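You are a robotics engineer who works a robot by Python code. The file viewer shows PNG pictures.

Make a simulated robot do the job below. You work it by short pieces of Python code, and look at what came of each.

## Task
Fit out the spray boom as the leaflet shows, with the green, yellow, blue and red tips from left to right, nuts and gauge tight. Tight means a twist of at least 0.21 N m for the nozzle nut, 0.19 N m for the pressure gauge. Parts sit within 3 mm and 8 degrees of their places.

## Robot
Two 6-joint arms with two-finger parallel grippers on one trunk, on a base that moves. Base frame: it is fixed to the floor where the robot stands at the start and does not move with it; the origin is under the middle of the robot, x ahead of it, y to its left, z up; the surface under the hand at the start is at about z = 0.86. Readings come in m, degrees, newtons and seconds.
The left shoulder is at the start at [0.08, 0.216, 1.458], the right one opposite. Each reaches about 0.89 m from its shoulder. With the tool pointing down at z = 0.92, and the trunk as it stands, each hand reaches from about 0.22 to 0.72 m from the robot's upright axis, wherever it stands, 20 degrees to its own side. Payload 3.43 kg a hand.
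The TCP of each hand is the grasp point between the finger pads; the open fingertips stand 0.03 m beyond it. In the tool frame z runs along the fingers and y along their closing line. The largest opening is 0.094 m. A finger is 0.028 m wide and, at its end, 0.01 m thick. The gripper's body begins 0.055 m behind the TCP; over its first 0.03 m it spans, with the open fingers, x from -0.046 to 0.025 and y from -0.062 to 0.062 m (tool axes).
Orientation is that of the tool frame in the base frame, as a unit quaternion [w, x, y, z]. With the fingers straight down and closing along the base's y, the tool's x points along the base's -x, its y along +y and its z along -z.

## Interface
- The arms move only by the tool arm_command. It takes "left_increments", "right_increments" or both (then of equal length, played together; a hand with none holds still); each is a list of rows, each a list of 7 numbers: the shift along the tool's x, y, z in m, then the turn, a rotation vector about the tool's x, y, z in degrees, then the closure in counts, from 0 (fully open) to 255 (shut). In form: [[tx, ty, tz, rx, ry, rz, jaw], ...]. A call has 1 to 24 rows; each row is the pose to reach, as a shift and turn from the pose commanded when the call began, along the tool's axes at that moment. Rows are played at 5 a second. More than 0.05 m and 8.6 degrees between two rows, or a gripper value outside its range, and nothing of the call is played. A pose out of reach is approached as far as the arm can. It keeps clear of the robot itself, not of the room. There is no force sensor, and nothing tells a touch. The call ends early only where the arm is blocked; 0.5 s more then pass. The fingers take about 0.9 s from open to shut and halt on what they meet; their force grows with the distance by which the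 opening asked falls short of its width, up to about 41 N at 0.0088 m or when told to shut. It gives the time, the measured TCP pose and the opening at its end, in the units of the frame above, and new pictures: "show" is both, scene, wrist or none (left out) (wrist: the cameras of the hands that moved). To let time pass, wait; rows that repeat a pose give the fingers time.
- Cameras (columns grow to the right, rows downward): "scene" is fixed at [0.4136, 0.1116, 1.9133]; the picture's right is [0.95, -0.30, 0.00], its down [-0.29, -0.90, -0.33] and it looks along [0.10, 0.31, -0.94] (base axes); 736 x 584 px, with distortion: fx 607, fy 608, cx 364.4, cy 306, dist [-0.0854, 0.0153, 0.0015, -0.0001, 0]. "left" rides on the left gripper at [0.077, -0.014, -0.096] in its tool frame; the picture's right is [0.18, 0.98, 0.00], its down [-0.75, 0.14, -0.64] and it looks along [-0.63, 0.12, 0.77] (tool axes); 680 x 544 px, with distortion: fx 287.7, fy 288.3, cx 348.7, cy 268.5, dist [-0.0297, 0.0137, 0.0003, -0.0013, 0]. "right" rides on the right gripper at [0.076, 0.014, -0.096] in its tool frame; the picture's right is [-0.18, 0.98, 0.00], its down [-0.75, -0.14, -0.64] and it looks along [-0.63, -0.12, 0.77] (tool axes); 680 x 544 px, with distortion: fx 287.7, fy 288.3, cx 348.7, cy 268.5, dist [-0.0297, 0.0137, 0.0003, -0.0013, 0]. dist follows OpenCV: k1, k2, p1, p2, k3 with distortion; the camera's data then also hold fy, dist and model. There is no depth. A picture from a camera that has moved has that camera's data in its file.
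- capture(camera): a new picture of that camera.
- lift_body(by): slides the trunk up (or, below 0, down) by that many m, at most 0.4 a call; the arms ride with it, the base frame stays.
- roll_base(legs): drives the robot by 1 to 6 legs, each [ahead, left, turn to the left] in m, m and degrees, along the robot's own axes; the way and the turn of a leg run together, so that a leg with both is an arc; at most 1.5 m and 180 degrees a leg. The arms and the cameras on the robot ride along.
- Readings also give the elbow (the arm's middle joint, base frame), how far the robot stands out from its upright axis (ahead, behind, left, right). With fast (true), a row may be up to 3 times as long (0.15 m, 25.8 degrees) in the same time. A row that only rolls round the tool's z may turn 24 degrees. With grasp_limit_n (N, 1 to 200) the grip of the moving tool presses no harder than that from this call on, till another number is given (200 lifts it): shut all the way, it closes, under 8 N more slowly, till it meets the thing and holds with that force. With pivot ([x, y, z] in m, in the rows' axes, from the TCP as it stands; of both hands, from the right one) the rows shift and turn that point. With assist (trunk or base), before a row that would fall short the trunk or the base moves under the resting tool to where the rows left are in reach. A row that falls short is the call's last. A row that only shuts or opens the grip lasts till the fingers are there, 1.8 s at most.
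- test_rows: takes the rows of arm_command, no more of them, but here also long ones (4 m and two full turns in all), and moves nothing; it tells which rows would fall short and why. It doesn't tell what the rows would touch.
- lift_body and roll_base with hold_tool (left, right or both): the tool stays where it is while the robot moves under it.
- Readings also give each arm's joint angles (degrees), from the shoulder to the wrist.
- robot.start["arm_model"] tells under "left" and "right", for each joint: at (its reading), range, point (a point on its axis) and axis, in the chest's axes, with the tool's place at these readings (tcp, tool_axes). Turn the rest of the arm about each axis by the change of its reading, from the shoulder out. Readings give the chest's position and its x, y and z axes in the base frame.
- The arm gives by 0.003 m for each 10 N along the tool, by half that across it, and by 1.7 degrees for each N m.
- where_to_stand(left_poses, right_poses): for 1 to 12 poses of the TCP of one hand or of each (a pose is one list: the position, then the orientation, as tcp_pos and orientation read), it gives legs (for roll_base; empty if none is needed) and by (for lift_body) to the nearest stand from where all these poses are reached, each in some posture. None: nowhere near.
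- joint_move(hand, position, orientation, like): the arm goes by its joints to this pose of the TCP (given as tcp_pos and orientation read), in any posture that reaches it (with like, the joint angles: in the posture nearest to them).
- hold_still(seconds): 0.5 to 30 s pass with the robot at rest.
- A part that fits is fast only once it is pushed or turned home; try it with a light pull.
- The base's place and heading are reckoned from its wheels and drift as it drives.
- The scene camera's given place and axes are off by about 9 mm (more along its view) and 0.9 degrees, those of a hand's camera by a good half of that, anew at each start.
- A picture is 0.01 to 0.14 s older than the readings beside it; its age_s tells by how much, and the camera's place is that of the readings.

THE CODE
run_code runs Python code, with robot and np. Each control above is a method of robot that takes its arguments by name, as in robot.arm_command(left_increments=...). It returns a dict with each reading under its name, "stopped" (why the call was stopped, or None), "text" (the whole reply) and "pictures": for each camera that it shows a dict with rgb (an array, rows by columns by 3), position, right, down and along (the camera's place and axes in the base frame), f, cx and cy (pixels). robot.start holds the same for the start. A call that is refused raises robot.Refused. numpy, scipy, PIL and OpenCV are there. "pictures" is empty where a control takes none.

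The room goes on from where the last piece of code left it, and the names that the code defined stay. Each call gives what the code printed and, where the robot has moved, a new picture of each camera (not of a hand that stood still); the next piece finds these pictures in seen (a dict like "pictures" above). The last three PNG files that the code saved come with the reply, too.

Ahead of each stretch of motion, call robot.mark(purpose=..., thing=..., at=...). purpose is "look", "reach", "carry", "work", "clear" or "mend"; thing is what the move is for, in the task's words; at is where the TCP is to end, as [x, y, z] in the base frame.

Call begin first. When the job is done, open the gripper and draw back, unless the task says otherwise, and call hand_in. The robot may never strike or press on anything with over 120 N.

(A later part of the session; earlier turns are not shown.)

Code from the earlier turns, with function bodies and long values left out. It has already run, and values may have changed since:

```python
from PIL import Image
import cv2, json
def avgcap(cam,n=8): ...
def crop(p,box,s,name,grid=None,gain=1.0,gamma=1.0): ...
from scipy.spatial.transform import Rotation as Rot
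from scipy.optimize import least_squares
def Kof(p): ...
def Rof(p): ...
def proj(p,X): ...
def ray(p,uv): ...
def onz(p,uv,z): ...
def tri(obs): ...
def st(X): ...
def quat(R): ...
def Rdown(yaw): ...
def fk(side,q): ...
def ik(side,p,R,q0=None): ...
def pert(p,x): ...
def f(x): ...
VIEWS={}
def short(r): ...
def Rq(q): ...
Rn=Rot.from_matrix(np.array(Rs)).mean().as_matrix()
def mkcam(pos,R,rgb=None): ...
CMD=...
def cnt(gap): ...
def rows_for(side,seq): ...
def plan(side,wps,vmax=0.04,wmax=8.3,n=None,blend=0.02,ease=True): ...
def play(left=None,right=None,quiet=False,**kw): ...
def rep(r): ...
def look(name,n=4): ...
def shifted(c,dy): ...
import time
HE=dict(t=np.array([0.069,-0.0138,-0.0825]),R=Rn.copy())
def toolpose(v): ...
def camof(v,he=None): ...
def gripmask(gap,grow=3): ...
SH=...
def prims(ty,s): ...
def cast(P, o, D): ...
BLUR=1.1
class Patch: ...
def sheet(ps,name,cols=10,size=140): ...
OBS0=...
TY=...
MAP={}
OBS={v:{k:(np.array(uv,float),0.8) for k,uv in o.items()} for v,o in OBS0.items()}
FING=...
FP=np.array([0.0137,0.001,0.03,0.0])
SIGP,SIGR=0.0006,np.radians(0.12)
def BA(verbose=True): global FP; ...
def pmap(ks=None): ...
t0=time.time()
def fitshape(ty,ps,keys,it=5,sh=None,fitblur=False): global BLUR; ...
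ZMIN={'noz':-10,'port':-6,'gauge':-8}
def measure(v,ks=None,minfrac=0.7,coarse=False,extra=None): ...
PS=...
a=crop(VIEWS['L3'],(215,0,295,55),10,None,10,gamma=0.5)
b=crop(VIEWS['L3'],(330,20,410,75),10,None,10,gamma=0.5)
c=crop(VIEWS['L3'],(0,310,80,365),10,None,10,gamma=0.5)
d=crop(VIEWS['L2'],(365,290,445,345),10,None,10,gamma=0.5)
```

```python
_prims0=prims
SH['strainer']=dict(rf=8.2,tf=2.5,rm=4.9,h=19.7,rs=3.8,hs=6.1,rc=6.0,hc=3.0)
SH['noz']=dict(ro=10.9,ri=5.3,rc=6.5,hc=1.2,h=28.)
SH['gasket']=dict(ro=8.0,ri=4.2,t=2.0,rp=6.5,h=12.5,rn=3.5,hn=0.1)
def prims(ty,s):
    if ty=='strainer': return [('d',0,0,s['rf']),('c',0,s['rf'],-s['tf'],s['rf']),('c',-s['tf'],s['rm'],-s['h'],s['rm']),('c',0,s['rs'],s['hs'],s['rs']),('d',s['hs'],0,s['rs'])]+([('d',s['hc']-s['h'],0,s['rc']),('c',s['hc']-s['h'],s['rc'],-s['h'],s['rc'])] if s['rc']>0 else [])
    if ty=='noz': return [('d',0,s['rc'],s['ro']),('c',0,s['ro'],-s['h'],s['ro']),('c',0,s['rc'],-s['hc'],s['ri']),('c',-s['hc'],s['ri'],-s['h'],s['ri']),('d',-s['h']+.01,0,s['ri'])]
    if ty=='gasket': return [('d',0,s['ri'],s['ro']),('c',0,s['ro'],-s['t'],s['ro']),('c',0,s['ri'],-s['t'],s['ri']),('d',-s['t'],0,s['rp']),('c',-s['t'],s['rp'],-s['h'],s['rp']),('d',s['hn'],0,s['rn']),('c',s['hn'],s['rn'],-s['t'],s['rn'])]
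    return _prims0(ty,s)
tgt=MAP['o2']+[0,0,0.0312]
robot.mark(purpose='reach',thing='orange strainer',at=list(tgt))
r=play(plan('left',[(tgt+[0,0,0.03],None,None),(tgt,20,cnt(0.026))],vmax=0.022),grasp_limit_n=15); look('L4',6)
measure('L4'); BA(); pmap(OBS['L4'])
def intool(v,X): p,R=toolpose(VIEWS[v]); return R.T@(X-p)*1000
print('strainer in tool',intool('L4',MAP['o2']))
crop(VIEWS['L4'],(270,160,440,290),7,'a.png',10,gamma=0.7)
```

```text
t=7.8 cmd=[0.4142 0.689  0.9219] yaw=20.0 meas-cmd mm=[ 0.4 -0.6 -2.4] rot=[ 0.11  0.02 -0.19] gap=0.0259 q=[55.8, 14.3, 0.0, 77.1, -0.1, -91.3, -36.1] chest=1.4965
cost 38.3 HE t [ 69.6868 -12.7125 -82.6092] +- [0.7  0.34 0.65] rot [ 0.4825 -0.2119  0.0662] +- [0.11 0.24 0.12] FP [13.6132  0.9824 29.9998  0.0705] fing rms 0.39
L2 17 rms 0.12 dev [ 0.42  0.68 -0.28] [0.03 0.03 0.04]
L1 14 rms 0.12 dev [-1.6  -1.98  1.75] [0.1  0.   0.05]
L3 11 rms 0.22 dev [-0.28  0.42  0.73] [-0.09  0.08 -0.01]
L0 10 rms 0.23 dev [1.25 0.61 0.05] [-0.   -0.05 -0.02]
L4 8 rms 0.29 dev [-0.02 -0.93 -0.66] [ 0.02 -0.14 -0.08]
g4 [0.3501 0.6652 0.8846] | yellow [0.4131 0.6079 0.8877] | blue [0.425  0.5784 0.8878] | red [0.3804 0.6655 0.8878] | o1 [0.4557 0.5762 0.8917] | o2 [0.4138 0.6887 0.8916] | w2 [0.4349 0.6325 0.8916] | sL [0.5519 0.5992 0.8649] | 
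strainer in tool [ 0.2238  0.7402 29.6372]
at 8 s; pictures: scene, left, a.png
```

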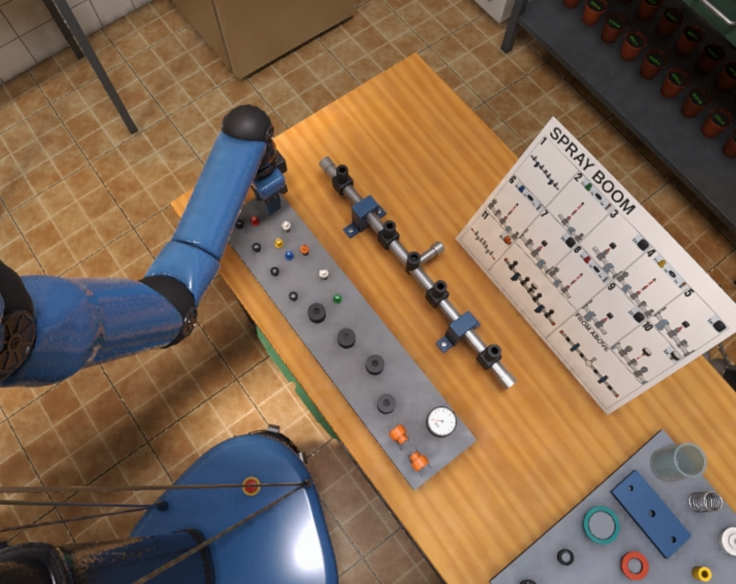

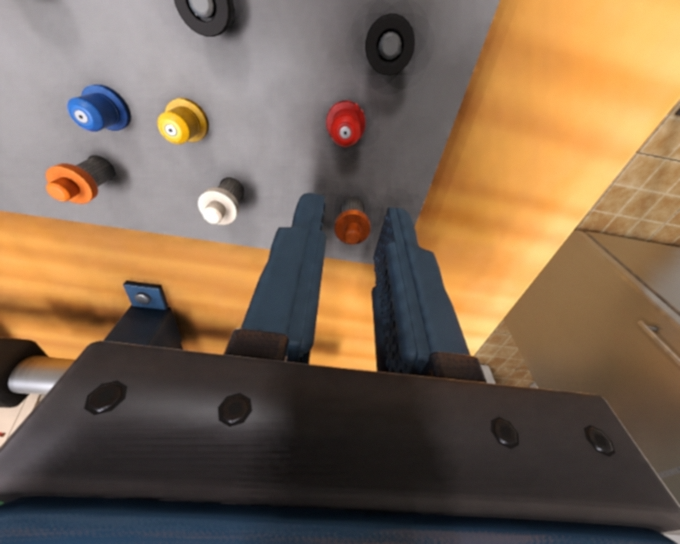

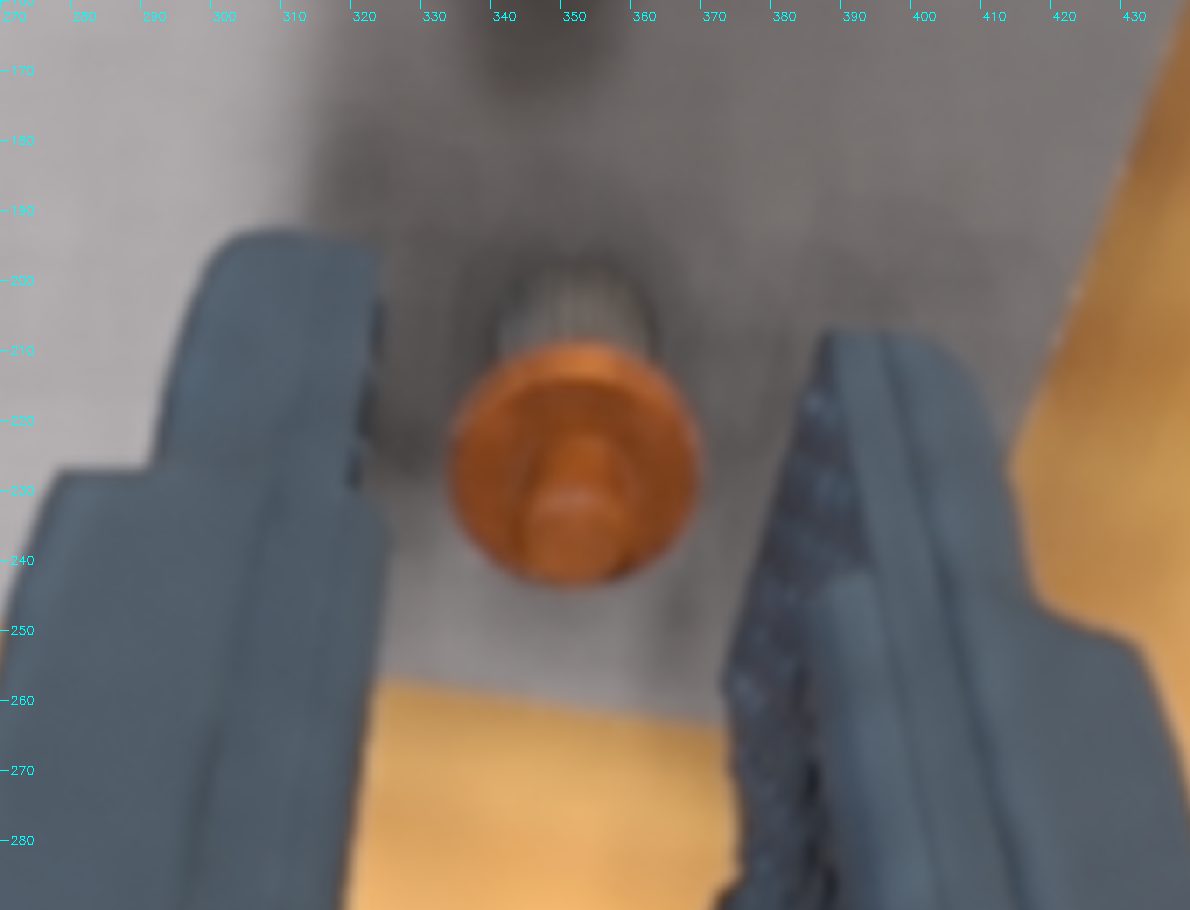

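```python
for rnd in range(2):
    PS={}
    for v in list(OBS): OBS[v]={}; measure(v)
    g=lambda ty:[p for k,p in PS.items() if p.ty==ty and p.frac>0.9]
    fitshape('nut',g('nut'),['ro','ri','h'],2)
    fitshape('gasket',g('gasket'),['ro','ri','t','rp','h','rn','hn'],3)
    fitshape('strainer',g('strainer'),['rf','tf','rm','h','rs','hs','rc','hc'],3)
    fitshape('tip',g('tip'),['rf','tf','rb','rb1','h1','rt','h','rw'],2)
    fitshape('noz',[p for p in PS.values() if p.ty=='noz'],['ro','ri','rc','hc'],2)
    for v in list(OBS): measure(v)
    BA()
pmap()
print('strainer in tool',intool('L4',MAP['o2']))
sheet([PS[k] for k in PS if k[0] in('L4','L3')][:24],'a.png',cols=8,size=180)
```

```text
nut {'ro': 15.8, 'ri': 5.93, 'h': 22.66} rms 5.65 blur 0.96
gasket {'ro': 8.02, 'ri': 4.43, 't': 2.27, 'rp': 7.06, 'h': 11.16, 'rn': 3.24, 'hn': 0.85} rms 5.55 blur 0.96
strainer {'rf': 8.26, 'tf': 3.59, 'rm': 5.27, 'h': 19.85, 'rs': 3.97, 'hs': 6.18, 'rc': 6.34, 'hc': 3.87} rms 8.25 blur 0.96
tip {'rf': 8.11, 'tf': 1.9, 'rb': 5.52, 'rb1': 5.63, 'h1': 12.91, 'rt': 3.83, 'h': 15.77, 'rw': 2.14} rms 8.6 blur 0.96
noz {'ro': 10.92, 'ri': 5.78, 'rc': 5.93, 'hc': 1.36, 'h': 28.0} rms 10.38 blur 0.96
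cost 45.3 HE t [ 69.7028 -12.6421 -82.6176] +- [0.7  0.34 0.65] rot [ 0.5074 -0.2141  0.0806] +- [0.11 0.24 0.12] FP [13.6143  0.9827 29.9997  0.0752] fing rms 0.39
L2 17 rms 0.13 dev [ 0.48  0.72 -0.3 ] [0.03 0.03 0.04]
L1 14 rms 0.14 dev [-1.61 -2.02  1.75] [0.11 0.   0.07]
L3 11 rms 0.24 dev [-0.3   0.43  0.77] [-0.11  0.07 -0.02]
L0 10 rms 0.24 dev [1.2  0.54 0.07] [ 0.02 -0.09  0.01]
L4 8 rms 0.36 dev [-0.05 -0.98 -0.7 ] [ 0.01 -0.12 -0.08]
nut {'ro': 15.8, 'ri': 5.93, 'h': 22.64} rms 5.64 blur 0.96
gasket {'ro': 8.04, 'ri': 4.46, 't': 2.84, 'rp': 7.68, 'h': 10.53, 'rn': 3.2, 'hn': 0.89} rms 5.34 blur 0.96
strainer {'rf': 8.25, 'tf': 3.64, 'rm': 5.28, 'h': 19.62, 'rs': 3.98, 'hs': 6.18, 'rc': 6.64, 'hc': 3.65} rms 8.29 blur 0.96
tip {'rf': 8.11, 'tf': 1.92, 'rb': 5.52, 'rb1': 5.64, 'h1': 12.98, 'rt': 3.89, 'h': 15.73, 'rw': 2.15} rms 8.42 blur 0.96
noz {'ro': 10.89, 'ri': 6.92, 'rc': 5.84, 'hc': 1.78, 'h': 28.0} rms 10.43 blur 0.96
cost 45.3 HE t [ 69.6764 -12.6577 -82.6287] +- [0.7  0.34 0.65] rot [ 0.501  -0.202   0.0786] +- [0.11 0.24 0.12] FP [13.6126  0.9824 29.9998  0.0747] fing rms 0.39
L2 18 rms 0.15 dev [ 0.5   0.72 -0.3 ] [0.04 0.03 0.04]
L1 14 rms 0.13 dev [-1.59 -1.98  1.71] [0.1  0.01 0.06]
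L3 11 rms 0.24 dev [-0.3   0.42  0.81] [-0.1   0.08 -0.01]
L0 10 rms 0.23 dev [1.24 0.63 0.05] [ 0.01 -0.09  0.  ]
L4 8 rms 0.33 dev [-0.08 -0.98 -0.71] [ 0.   -0.13 -0.07]
g1 [0.4124 0.4963 0.8846] | g2 [0.3917 0.5526 0.8846] | g3 [0.3707 0.6089 0.8846] | g4 [0.3501 0.6652 0.8846] | green [0.4877 0.4704 0.8881] | yellow [0.413  0.6079 0.8881] | blue [0.425  0.5784 0.8881] | red [0.3803 0.6655 0.8882] | o1 [0.4556 0.5762 0.8919] | o2 [0.4138 0.6886 0.8918] | w1 [0.4764 0.5199 0.8918] | w2 [0.4347 0.6325 0.8918] | n1 [0.4445 0.4526 0.8941] | z1 [0.5592 0.6783 0.9569] | z2 [0.6078 0.5457 0.9569] | sL [0.5516 0.5992 0.8652] | n2 [0.482  0.3927 0.8941] | n3 [0.516  0.3327 0.8941] | 
strainer in tool [ 0.1993  0.6695 29.3314]
at 8 s; pictures: a.png
```

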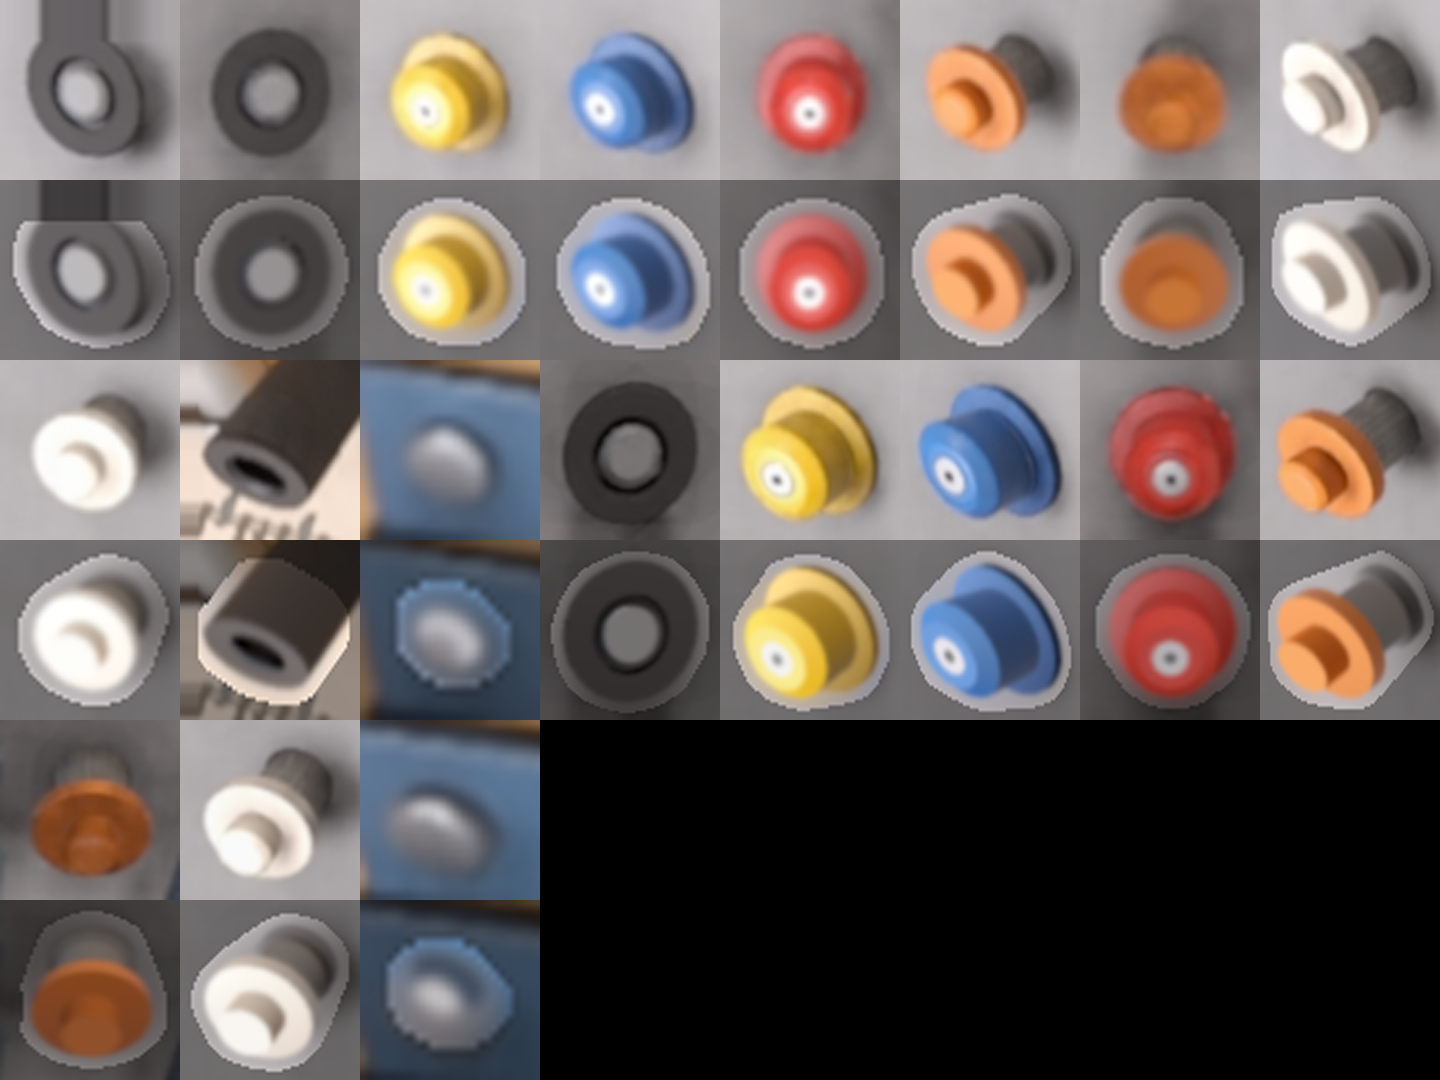

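```python
SH['noz'].update(ri=5.6,rc=6.4,hc=1.0); SH['gasket'].update(rp=7.0,t=2.8,h=12.0)
def fromtool(d,yaw=None): return Rdown(CMD['left']['yaw'] if yaw is None else yaw)@np.asarray(d,float)/1000
e=intool('L4',MAP['o2'])-[0,0,31.0]
p=CMD['left']['p']+fromtool(e)
robot.mark(purpose='reach',thing='orange strainer',at=list(p))
r=play([(p,20,cnt(0.026))],quiet=True)
r=play([(p,20,255)],grasp_limit_n=15); look('L5',6)
crop(VIEWS['L5'],(270,160,440,290),7,'a.png',10,gamma=0.7)
```

```text
t=10.3 cmd=[0.4138 0.6896 0.9236] yaw=20.0 meas-cmd mm=[ 0.3 -0.3 -1.5] rot=[ 0.11  0.02 -0.19] gap=0.0064 q=[55.9, 14.4, 0.0, 77.3, -0.1, -91.6, -36.1] chest=1.4965
at 10 s; pictures: scene, left, a.png
```

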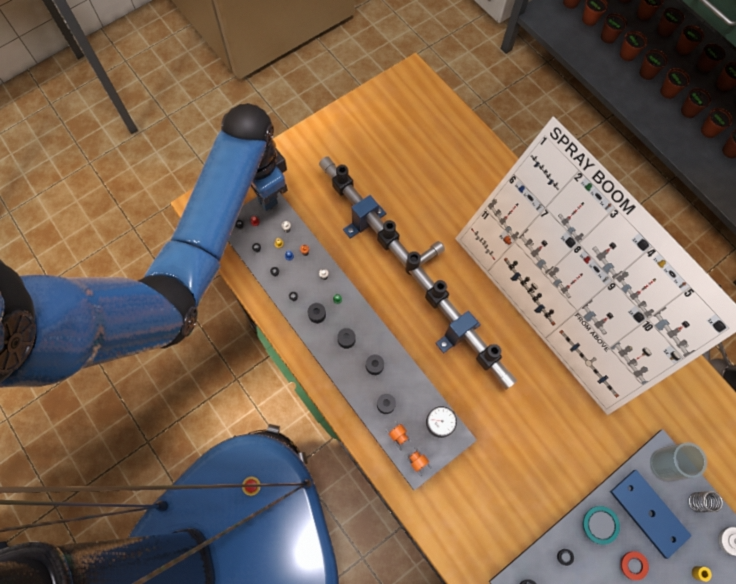

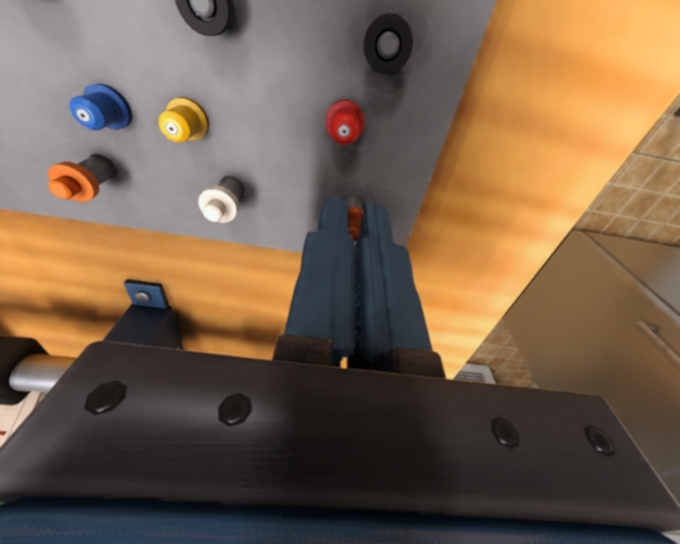

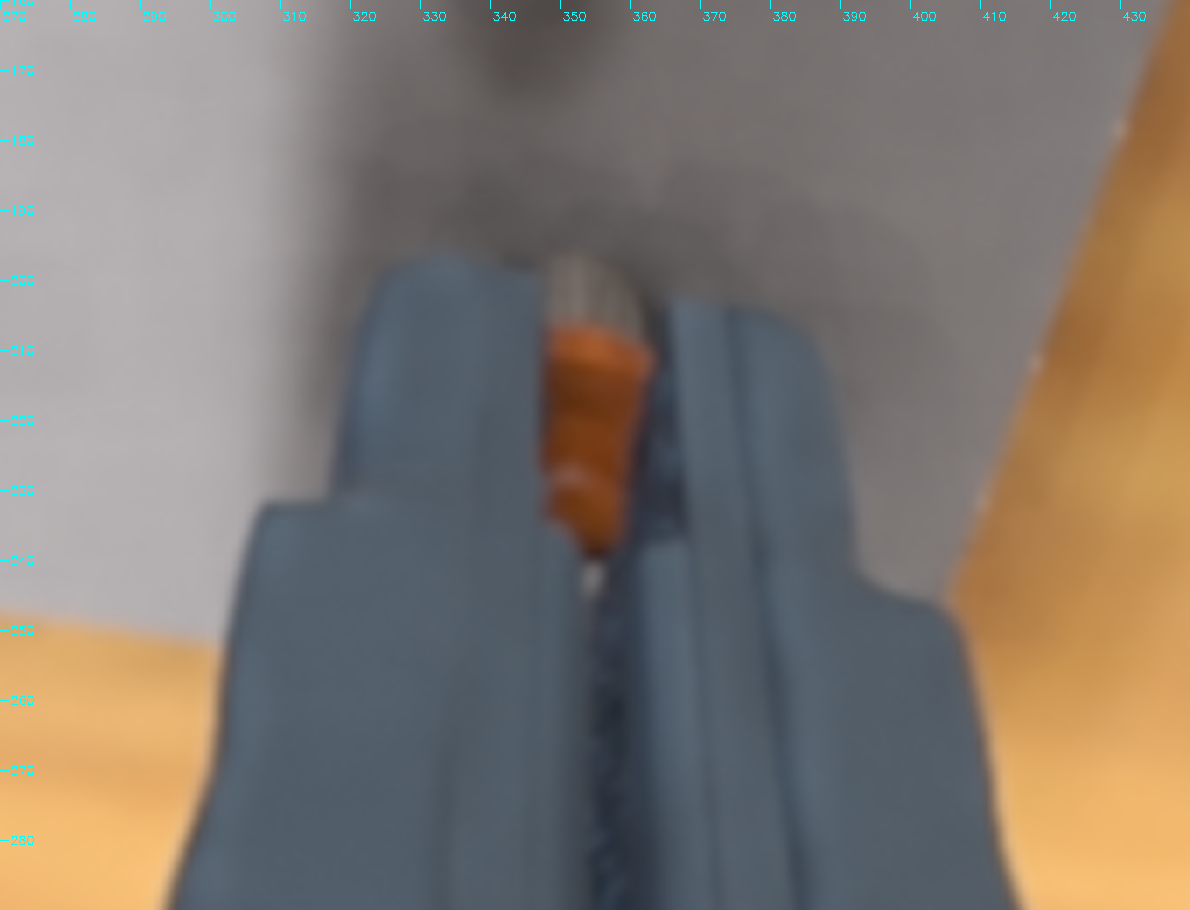

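```python
measure('L5',[k for k in MAP if k!='o2']); BA(2)
print('strainer in tool',intool('L5',MAP['o2']))
p0=CMD['left']['p'].copy(); tgt=np.r_[MAP['z1'][:2],1.038]
robot.mark(purpose='carry',thing='orange strainer',at=list(tgt))
r=play(plan('left',[(p0+[0,0,0.075],None,None),(np.r_[(p0[:2]+tgt[:2])/2,1.038],None,None),(tgt,20,None)],vmax=0.035,blend=0.04)); look('L6',6)
crop(VIEWS['L6'],(270,130,440,260),7,'a.png',10,gamma=0.7)
```

```text
cost 51.0 HE t [ 69.8348 -12.7236 -82.5993] +- [0.68 0.32 0.65] rot [ 0.4777 -0.2516  0.0681] +- [0.11 0.23 0.11] FP [13.6236  0.9942 29.9997  0.1133] fing rms 0.4
L4 8 rms 0.24 dev [-0.12 -0.69 -0.54] [-0.   -0.11 -0.05]
L5 7 rms 0.15 dev [ 0.14 -0.78 -0.38] [ 0.03 -0.09 -0.08]
strainer in tool [ 0.2801  0.1451 31.1024]
t=12.5 cmd=[0.5591 0.6786 1.038 ] yaw=20.0 meas-cmd mm=[ 0.4  0.2 -1.1] rot=[ 0.11  0.02 -0.19] gap=0.0064 q=[42.2, 30.4, 0.0, 73.3, -0.1, -103.7, -22.5] chest=1.4965
at 12 s; pictures: scene, left, a.png
```

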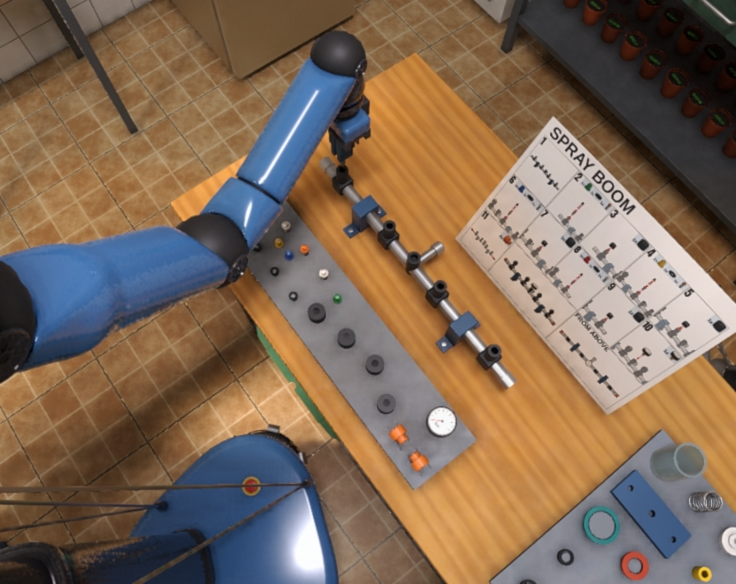

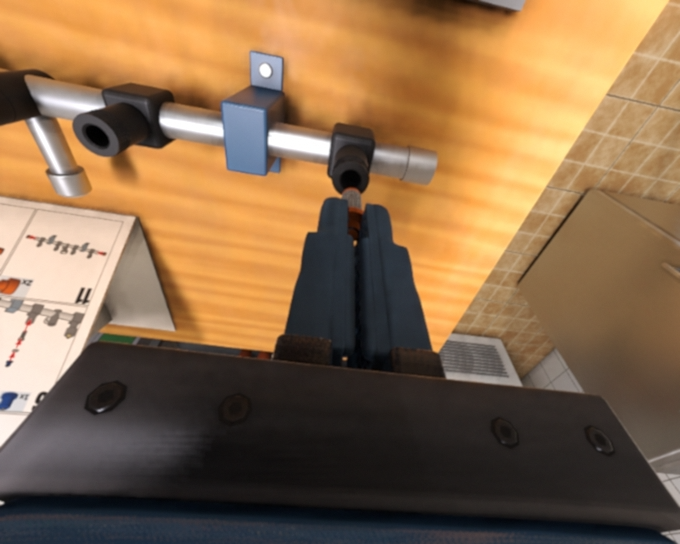

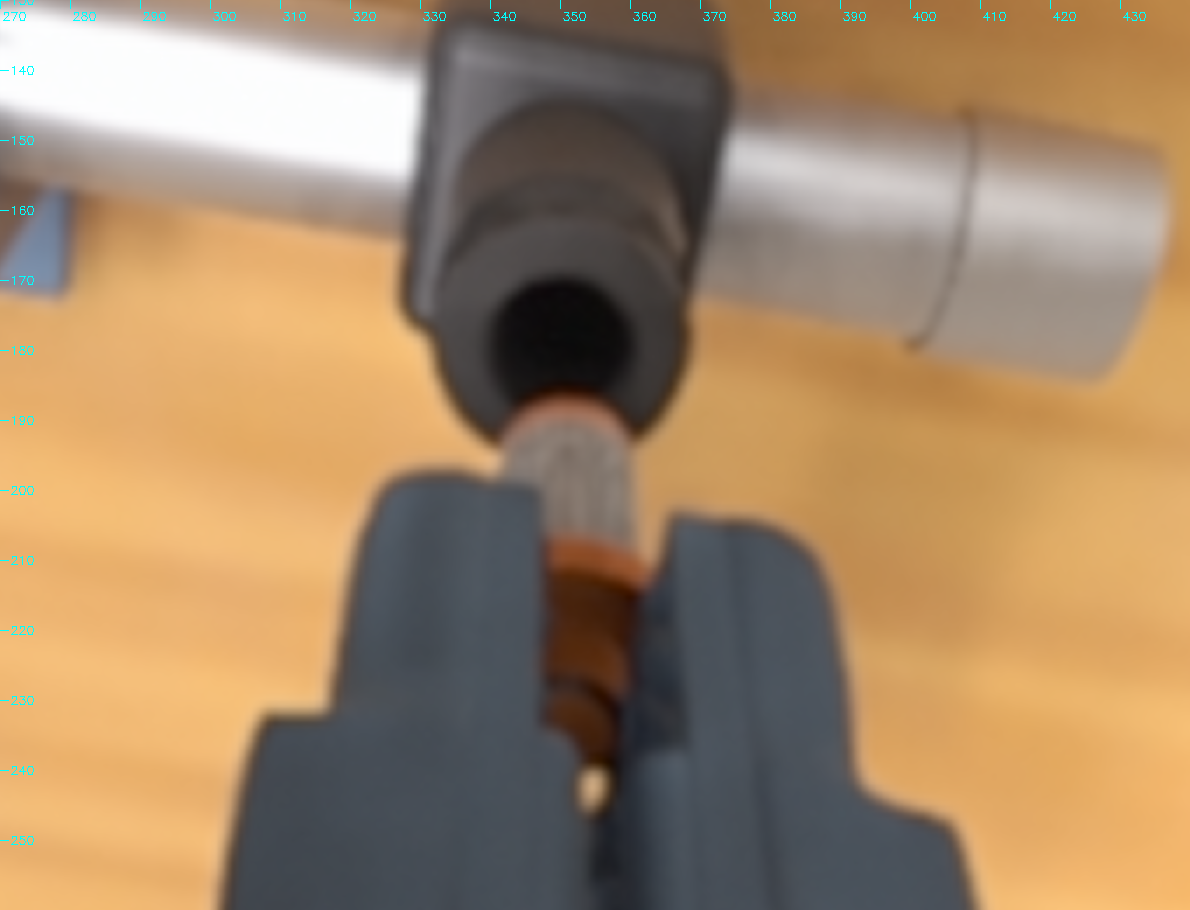

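```python
def hecam(): return mkcam(HE['t'],HE['R'])
def onx(c,uv,x): d=ray(c,uv); return c['position']+d*(x-c['position'][0])/d[0]
c=hecam()
print('bottom edge',onx(c,(351,186.3),0.0052)*1000,'cap top',onx(c,(351,189.5),0.0052)*1000,'flange lower edge',onx(c,(352,207),0.0085)*1000,'flange upper',onx(c,(352,211.5),0.0085)*1000)
print('mesh sides',onx(c,(341.5,196),0.0003)*1000,onx(c,(360.3,199),0.0003)*1000)
ex=gripmask(0.0064).astype(np.uint8); cv2.fillPoly(ex,[np.int32([[338,215],[338,189],[344,183],[358,183],[364,190],[364,215]])],1); EX_STR=ex>0
measure('L6',['z1','z2','sL'],minfrac=0.6,extra=EX_STR,coarse=True)
SH['noz']=dict(ro=10.9,ri=5.9,rc=6.0,hc=1.0,h=28.)
_prims1=prims
def prims(ty,s):
    if ty=='noz': return [('d',0,s['ri'],s['ro']),('c',0,s['ro'],-s['ht'],s['ro']),('c',-s['ht'],s['r2'],-s['h'],s['r2']),('c',0,s['ri'],-s['h'],s['ri']),('d',-s['h']+.01,0,s['ri'])]
    return _prims1(ty,s)
SH['noz'].update(ht=10.,r2=10.5); ZMIN['noz']=-4
for _ in range(2):
    measure('L6',['z1','z2'],minfrac=0.6,extra=EX_STR)
    fitshape('noz',[PS['L6','z1'],PS['L6','z2']],['ro','ri'],3)
for v in ('L1','L2','L3'): measure(v,['z1','z2'])
measure('L6',['z1','z2'],minfrac=0.6,extra=EX_STR)
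BA(); pmap(['z1','z2','sL'])
print(intool('L6',MAP['z1']))
sheet([p for k,p in PS.items() if k[1] in('z1','z2')],'a.png',cols=6,size=220)
```

```text
bottom edge [ 5.2    -0.8329 63.7118] cap top [ 5.2    -0.8221 59.7503] flange lower edge [ 8.5    -0.9202 34.4694] flange upper [ 8.5    -0.9198 30.3475]
mesh sides [ 0.3    -5.0888 60.3913] [ 0.3     5.2421 60.7613]
noz {'ro': 11.08, 'ri': 6.13, 'rc': 6.0, 'hc': 1.0, 'h': 28.0, 'ht': 10.0, 'r2': 10.5} rms 8.27 blur 0.96
noz {'ro': 11.07, 'ri': 6.12, 'rc': 6.0, 'hc': 1.0, 'h': 28.0, 'ht': 10.0, 'r2': 10.5} rms 8.8 blur 0.96
cost 52.9 HE t [ 69.9243 -12.5143 -82.5871] +- [0.61 0.3  0.62] rot [ 0.5386 -0.2809  0.1327] +- [0.1  0.17 0.11] FP [13.6306  0.9921 29.9996  0.1231] fing rms 0.4
L2 18 rms 0.17 dev [ 0.42  1.   -0.33] [0.02 0.08 0.05]
L1 14 rms 0.16 dev [-1.61 -1.75  1.76] [0.1  0.07 0.08]
L3 11 rms 0.31 dev [-0.45  0.51  0.87] [-0.09  0.03 -0.  ]
L0 10 rms 0.2 dev [1.13 1.03 0.14] [ 0.02 -0.06 -0.01]
L4 8 rms 0.25 dev [-0.05 -0.87 -0.57] [ 0.01 -0.1  -0.05]
L5 7 rms 0.15 dev [ 0.2  -0.97 -0.41] [ 0.04 -0.08 -0.08]
L6 3 rms 0.12 dev [-0.    0.46  0.15] [ 0.    0.02 -0.03]
z1 [0.5573 0.6775 0.9581] | z2 [0.6061 0.5463 0.958 ] | sL [0.5513 0.5992 0.8653] | 
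[ 2.2044 -0.8109 80.0615]
at 12 s; pictures: a.png
```

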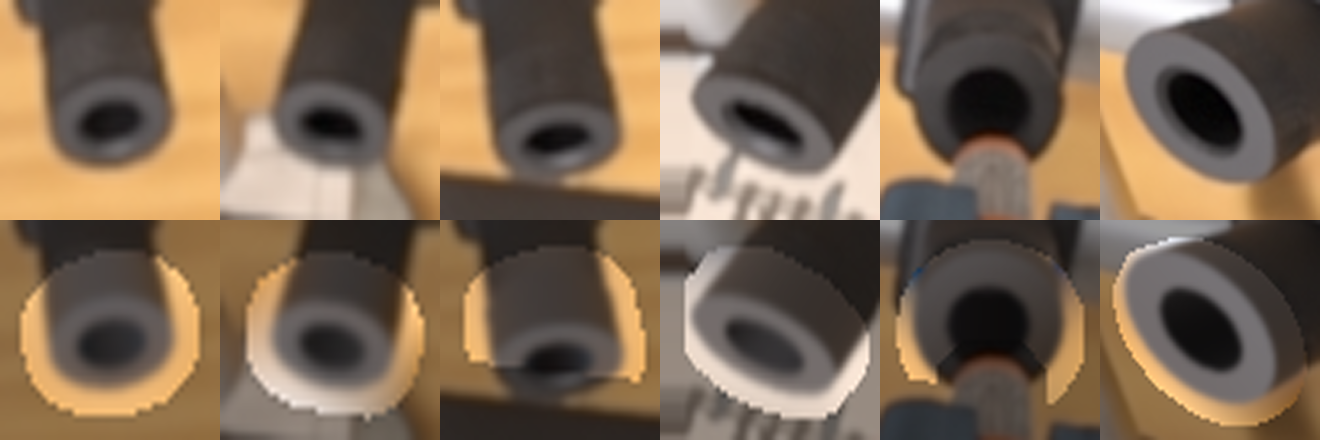

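```python
def prims(ty,s):
    if ty=='noz': return [('d',0,s['rc'],s['ro']),('c',0,s['ro'],-s['ht'],s['ro']),('c',-s['ht'],s['r2'],-s['h'],s['r2']),('c',0,s['rc'],-s['hc'],s['ri']),('c',-s['hc'],s['ri'],-s['h'],s['ri']),('d',-s['h']+.01,0,s['ri'])]
    return _prims1(ty,s)
SH['noz'].update(ri=5.7,rc=6.9,hc=2.7)
measure('L6',['z1','z2'],minfrac=0.6,extra=EX_STR)
fitshape('noz',[PS['L6','z1'],PS['L6','z2']],['ro','ri','rc'],4)
for v in ('L1','L2','L3'): measure(v,['z1','z2'])
measure('L6',['z1','z2'],minfrac=0.6,extra=EX_STR)
BA(2); pmap(['z1','z2','sL'])
e=intool('L6',MAP['z1']); print(e)
sheet([p for k,p in PS.items() if k[1] in('z1','z2')],'b.png',cols=6,size=220)
tgt=CMD['left']['p']+fromtool(e-[0.3,0.1,65.7])
robot.mark(purpose='carry',thing='orange strainer',at=list(tgt))
r=play(plan('left',[(tgt,20,None)],vmax=0.008)); look('L7',6)
crop(VIEWS['L7'],(290,140,420,250),9,'a.png',10,gamma=0.6)
```

```text
noz {'ro': 10.92, 'ri': 6.84, 'rc': 6.24, 'hc': 2.7, 'h': 28.0, 'ht': 10.0, 'r2': 10.5} rms 8.95 blur 0.96
cost 53.4 HE t [ 69.918  -12.5141 -82.5932] +- [0.61 0.3  0.62] rot [ 0.5381 -0.2766  0.1338] +- [0.1  0.17 0.11] FP [13.6302  0.9924 29.9995  0.1244] fing rms 0.4
L5 7 rms 0.15 dev [ 0.19 -0.98 -0.42] [ 0.04 -0.08 -0.07]
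L6 3 rms 0.13 dev [-0.    0.48  0.18] [ 0.    0.02 -0.04]
z1 [0.5573 0.6775 0.9583] | z2 [0.606  0.5463 0.9582] | sL [0.5513 0.5992 0.8653] | 
[ 2.1858 -0.8371 79.9153]
t=13.3 cmd=[0.5576 0.6771 1.0238] yaw=20.0 meas-cmd mm=[-0.1  1.1  0.1] rot=[ 0.11  0.02 -0.19] gap=0.0064 q=[42.2, 29.7, 0.0, 72.1, -0.1, -101.8, -22.5] chest=1.4965
at 13 s; pictures: scene, left, b.png, a.png
```

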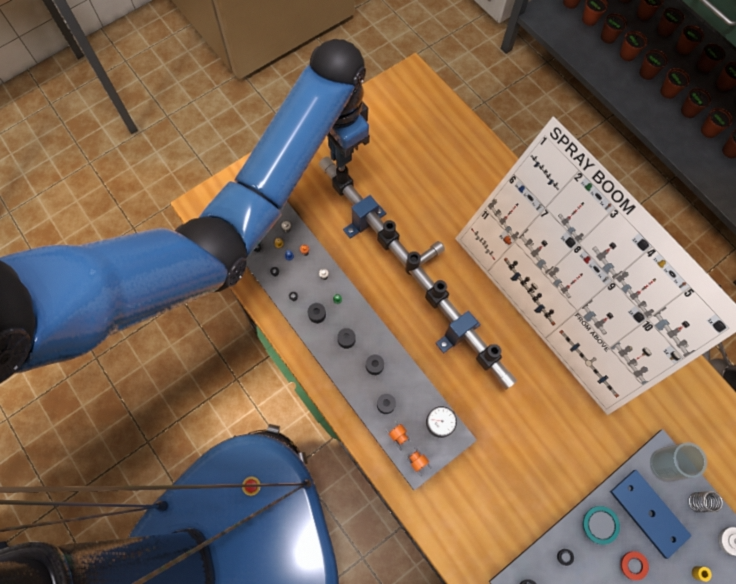

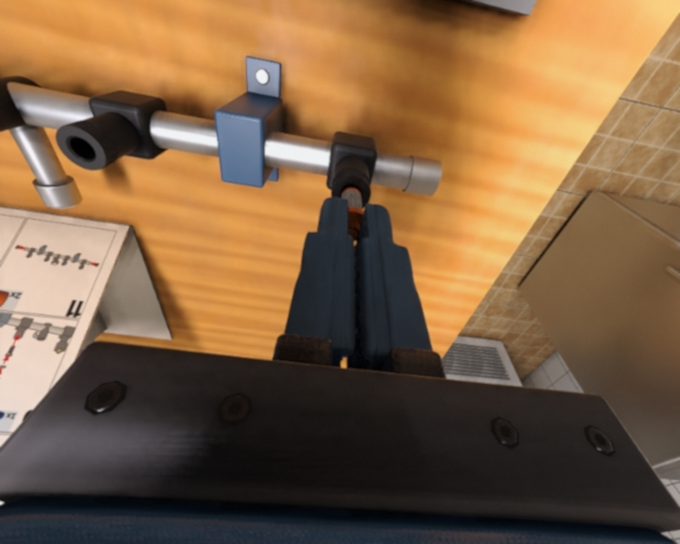

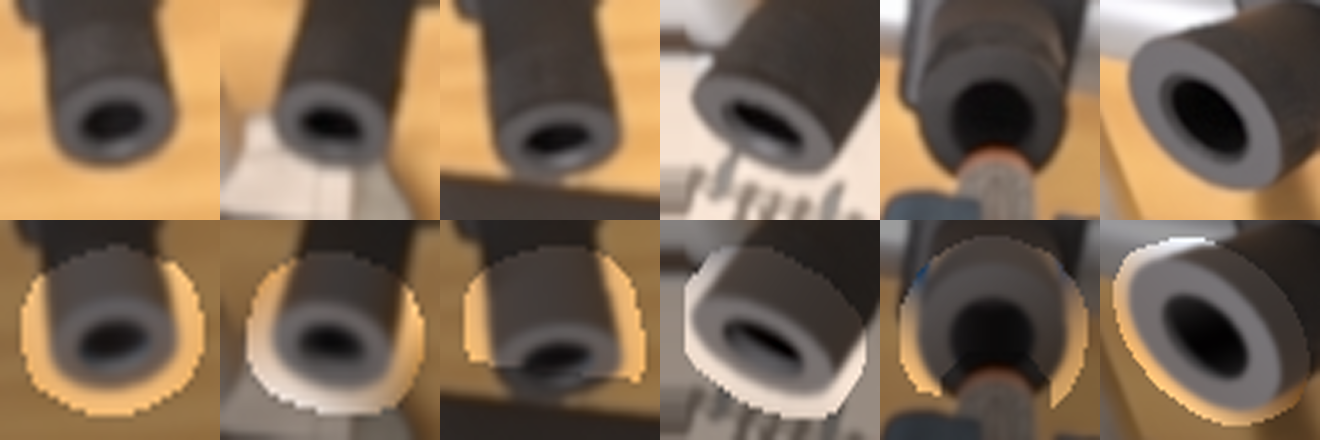

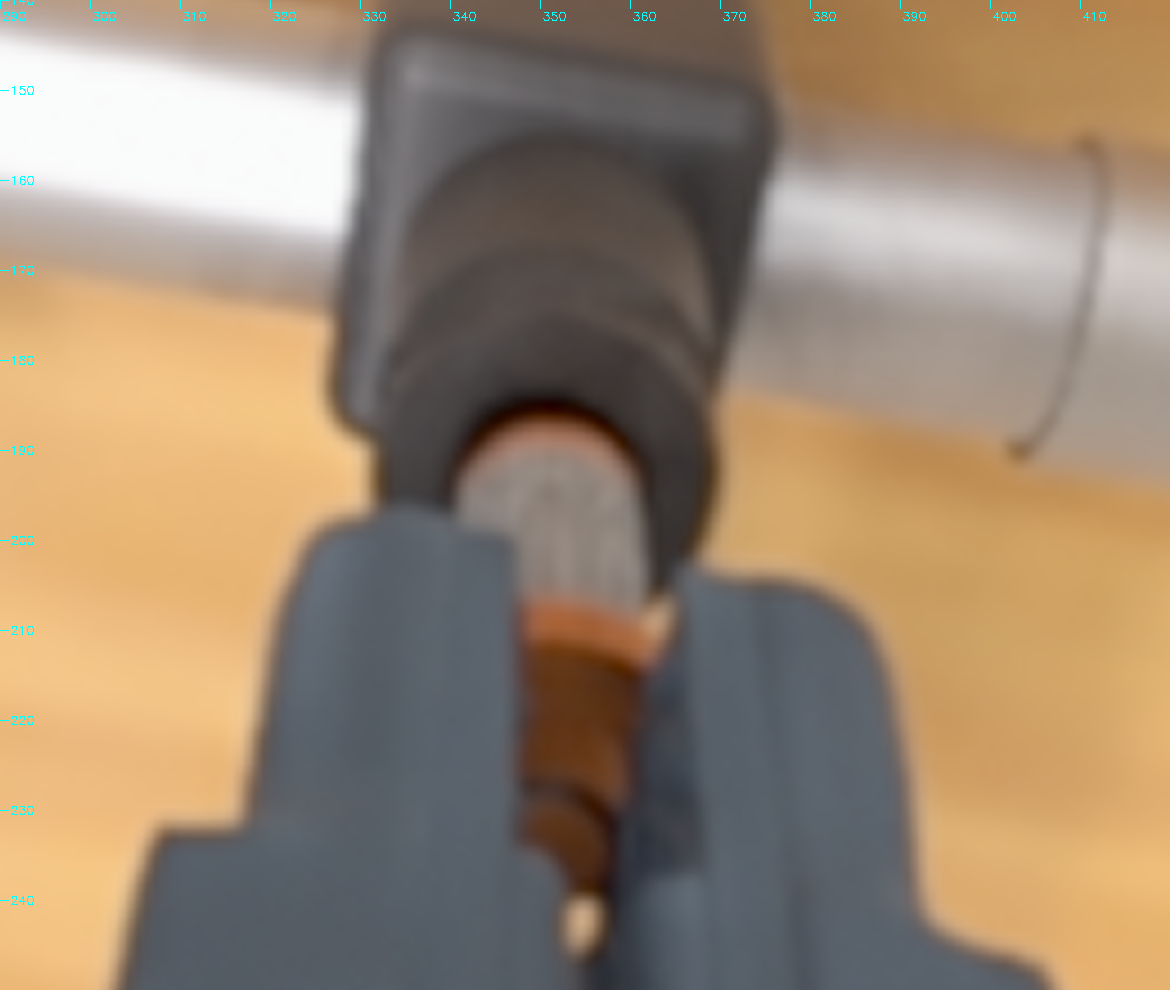

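```python
SH['noz'].update(ri=6.2,rc=6.2,hc=2.7,ro=11.0)
measure('L7',['z1','z2','sL'],minfrac=0.45,extra=EX_STR); BA(2)
e=intool('L7',MAP['z1']); print(e, 'bore edge px',proj(hecam(),(e+[6.2,0,0])/1000))
assert np.hypot(e[0]-0.3,e[1]-0.1)<0.8
p0=CMD['left']['p']+fromtool([e[0]-0.3,e[1]-0.1,0]); dz=(e[2]-34.7)/1000
robot.mark(purpose='carry',thing='orange strainer',at=list(p0-[0,0,dz]))
r=play([(p0-[0,0,d],20,255) for d in (0.001,0.004,0.009,0.016,0.023,dz-0.003,dz)]); look('L8',6)
measure('L8',['z2','sL']); BA(2); print(intool('L8',MAP['z1']))
crop(VIEWS['L8'],(290,150,420,260),9,'a.png',10,gamma=0.6)
```

```text
cost 54.0 HE t [ 69.8262 -12.4953 -82.6374] +- [0.6  0.3  0.62] rot [ 0.5409 -0.2342  0.143 ] +- [0.1  0.16 0.11] FP [13.6244  0.9899 29.9994  0.1197] fing rms 0.4
L6 3 rms 0.15 dev [0.1  0.46 0.01] [ 0.01  0.   -0.04]
L7 2 rms 0.09 dev [-0.19  0.09  0.33] [ 0.    0.02 -0.02]
[-0.1029  0.3422 66.0452] bore edge px [[353.4771 183.353 ]]
t=15.5 cmd=[0.5579 0.6774 0.9924] yaw=20.0 meas-cmd mm=[-0.   0.1  0.3] rot=[ 0.11  0.02 -0.19] gap=0.0064 q=[42.2, 29.5, 0.0, 66.8, -0.1, -96.3, -22.4] chest=1.4965
cost 54.2 HE t [ 69.8101 -12.5228 -82.6551] +- [0.59 0.3  0.61] rot [ 0.5364 -0.2235  0.1291] +- [0.1  0.15 0.1 ] FP [13.6231  0.9925 29.9995  0.1245] fing rms 0.4
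L7 2 rms 0.09 dev [-0.19  0.16  0.31] [ 0.02  0.02 -0.02]
L8 2 rms 0.04 dev [ 0.02 -0.29  0.05] [-0.04  0.01  0.01]
[ 0.3571  0.6416 34.4411]
at 16 s; pictures: scene, left, a.png
```

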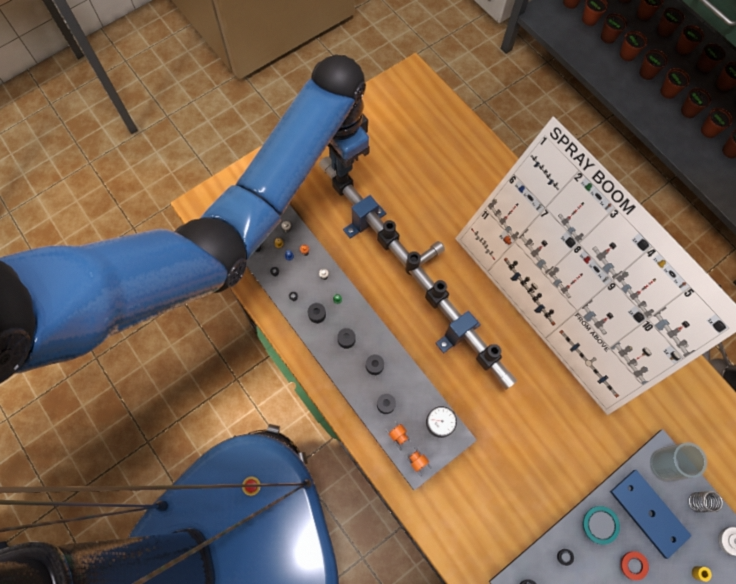

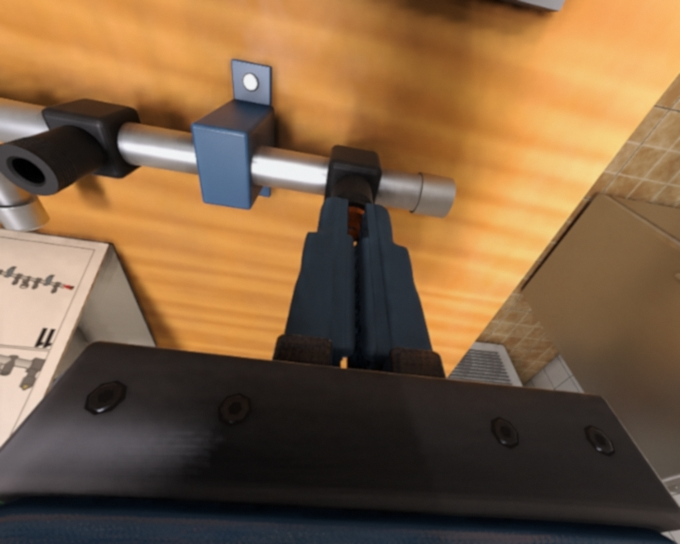

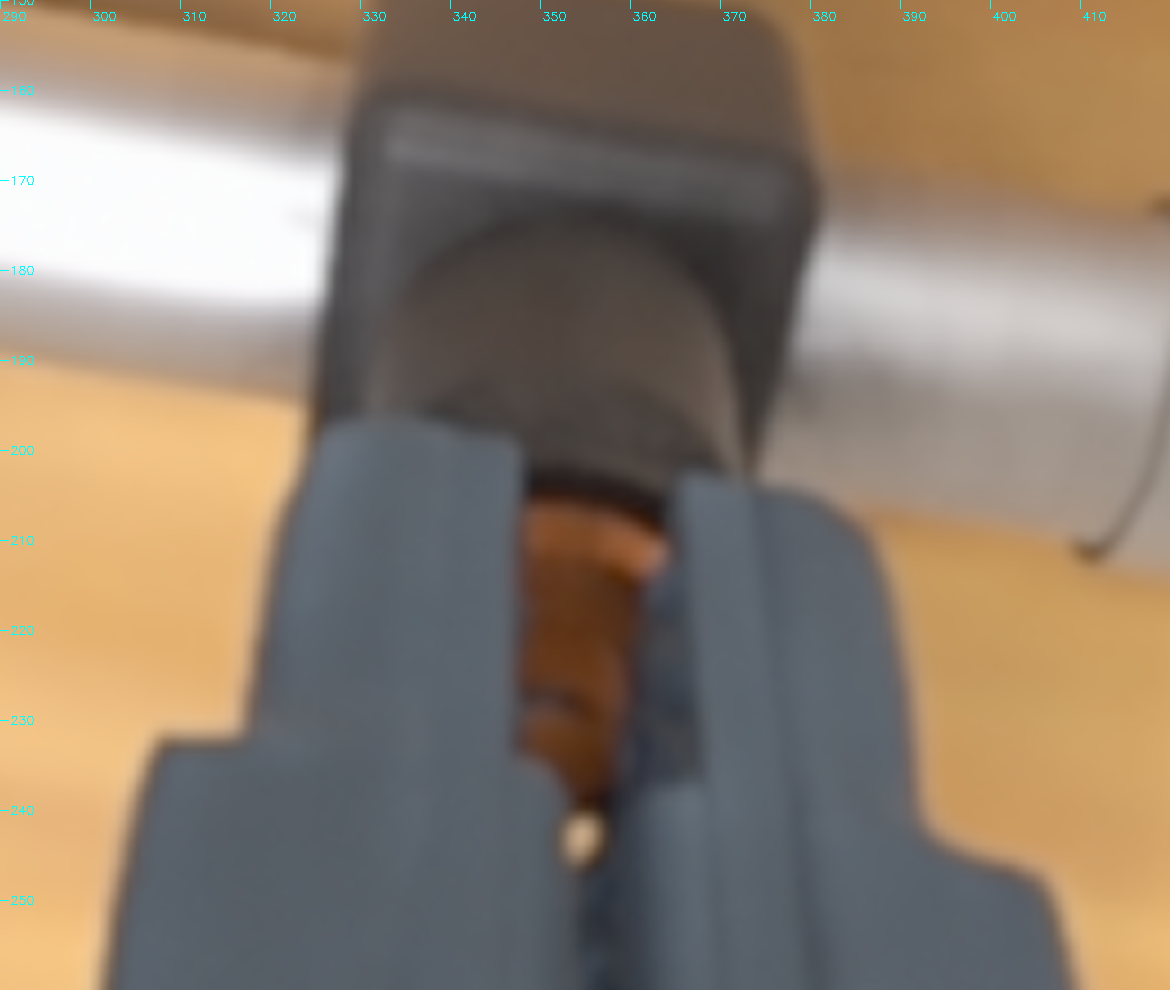

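```python
GONE={'o2'}; 
def live(): return [k for k in MAP if k not in GONE]
def devat(X,yaw=20):
    vs=[v for v in OBS if v not in('L0','L1') and 'dev' in VIEWS[v] and len(OBS[v])>=2 and abs(VIEWS[v]['cmd']['yaw']-yaw)<45]
    if not vs: return np.zeros(3)
    w=np.array([np.exp(-np.sum((VIEWS[v]['cmd']['p']-X)**2)/2/0.05**2) for v in vs])
    return (w[:,None]*np.array([VIEWS[v]['dev'][:3] for v in vs])).sum(0)/(w.sum()+0.3)
def cmd_for(X,tool_mm,yaw=20):
    p=X-fromtool(tool_mm,yaw); return p-devat(p,yaw)
def release(gap):
    c=CMD['left']; return play([(c['p'],c['yaw'],cnt(gap))],quiet=True)
def to_mat(tgt,gap,yaw=20,up=0.022,high=0.045):
    p0=CMD['left']['p'].copy(); a=p0+[0,0,up]; b=tgt+[0,0,high]
    m=a+(b-a)*0.3; m[2]=max(a[2],b[2])
    s=plan('left',[(a,None,None),(m,None,None),(b,yaw,cnt(gap)),(tgt+[0,0,0.008],yaw,cnt(gap))],vmax=0.042,blend=0.025)
    return s+[(tgt+[0,0,0.002],yaw,cnt(gap)),(tgt,yaw,cnt(gap))]
GZ=30-2.8-0.5
tgt=cmd_for(MAP['g4'],[0,0,GZ])
robot.mark(purpose='clear',thing='orange strainer',at=list(CMD['left']['p']+[0,0,0.022]))
release(0.026)
robot.mark(purpose='reach',thing='gasket',at=list(tgt))
r=play(to_mat(tgt,0.026)); look('L9',6)
measure('L9',live()); BA(2); print(intool('L9',MAP['g4']))
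crop(VIEWS['L9'],(290,170,420,280),9,'a.png',10,gamma=0.6)
```

```text
t=19.3 cmd=[0.35   0.6658 0.9119] yaw=20.0 meas-cmd mm=[-0.9  0.6  1.7] rot=[ 0.11  0.02 -0.19] gap=0.0264 q=[61.8, 5.7, 0.0, 86.8, -0.1, -92.4, -42.1] chest=1.4965
cost 55.5 HE t [ 69.9309 -12.5094 -82.6118] +- [0.58 0.28 0.61] rot [ 0.539 -0.271  0.136] +- [0.09 0.14 0.1 ] FP [13.6312  0.9959 29.9995  0.1403] fing rms 0.4
L8 2 rms 0.03 dev [ 0.03 -0.28  0.09] [-0.04  0.01  0.01]
L9 6 rms 0.06 dev [-0.44 -0.15  0.07] [ 0.01 -0.03 -0.04]
[-0.3891 -0.55   26.7666]
at 19 s; pictures: scene, left, a.png
```

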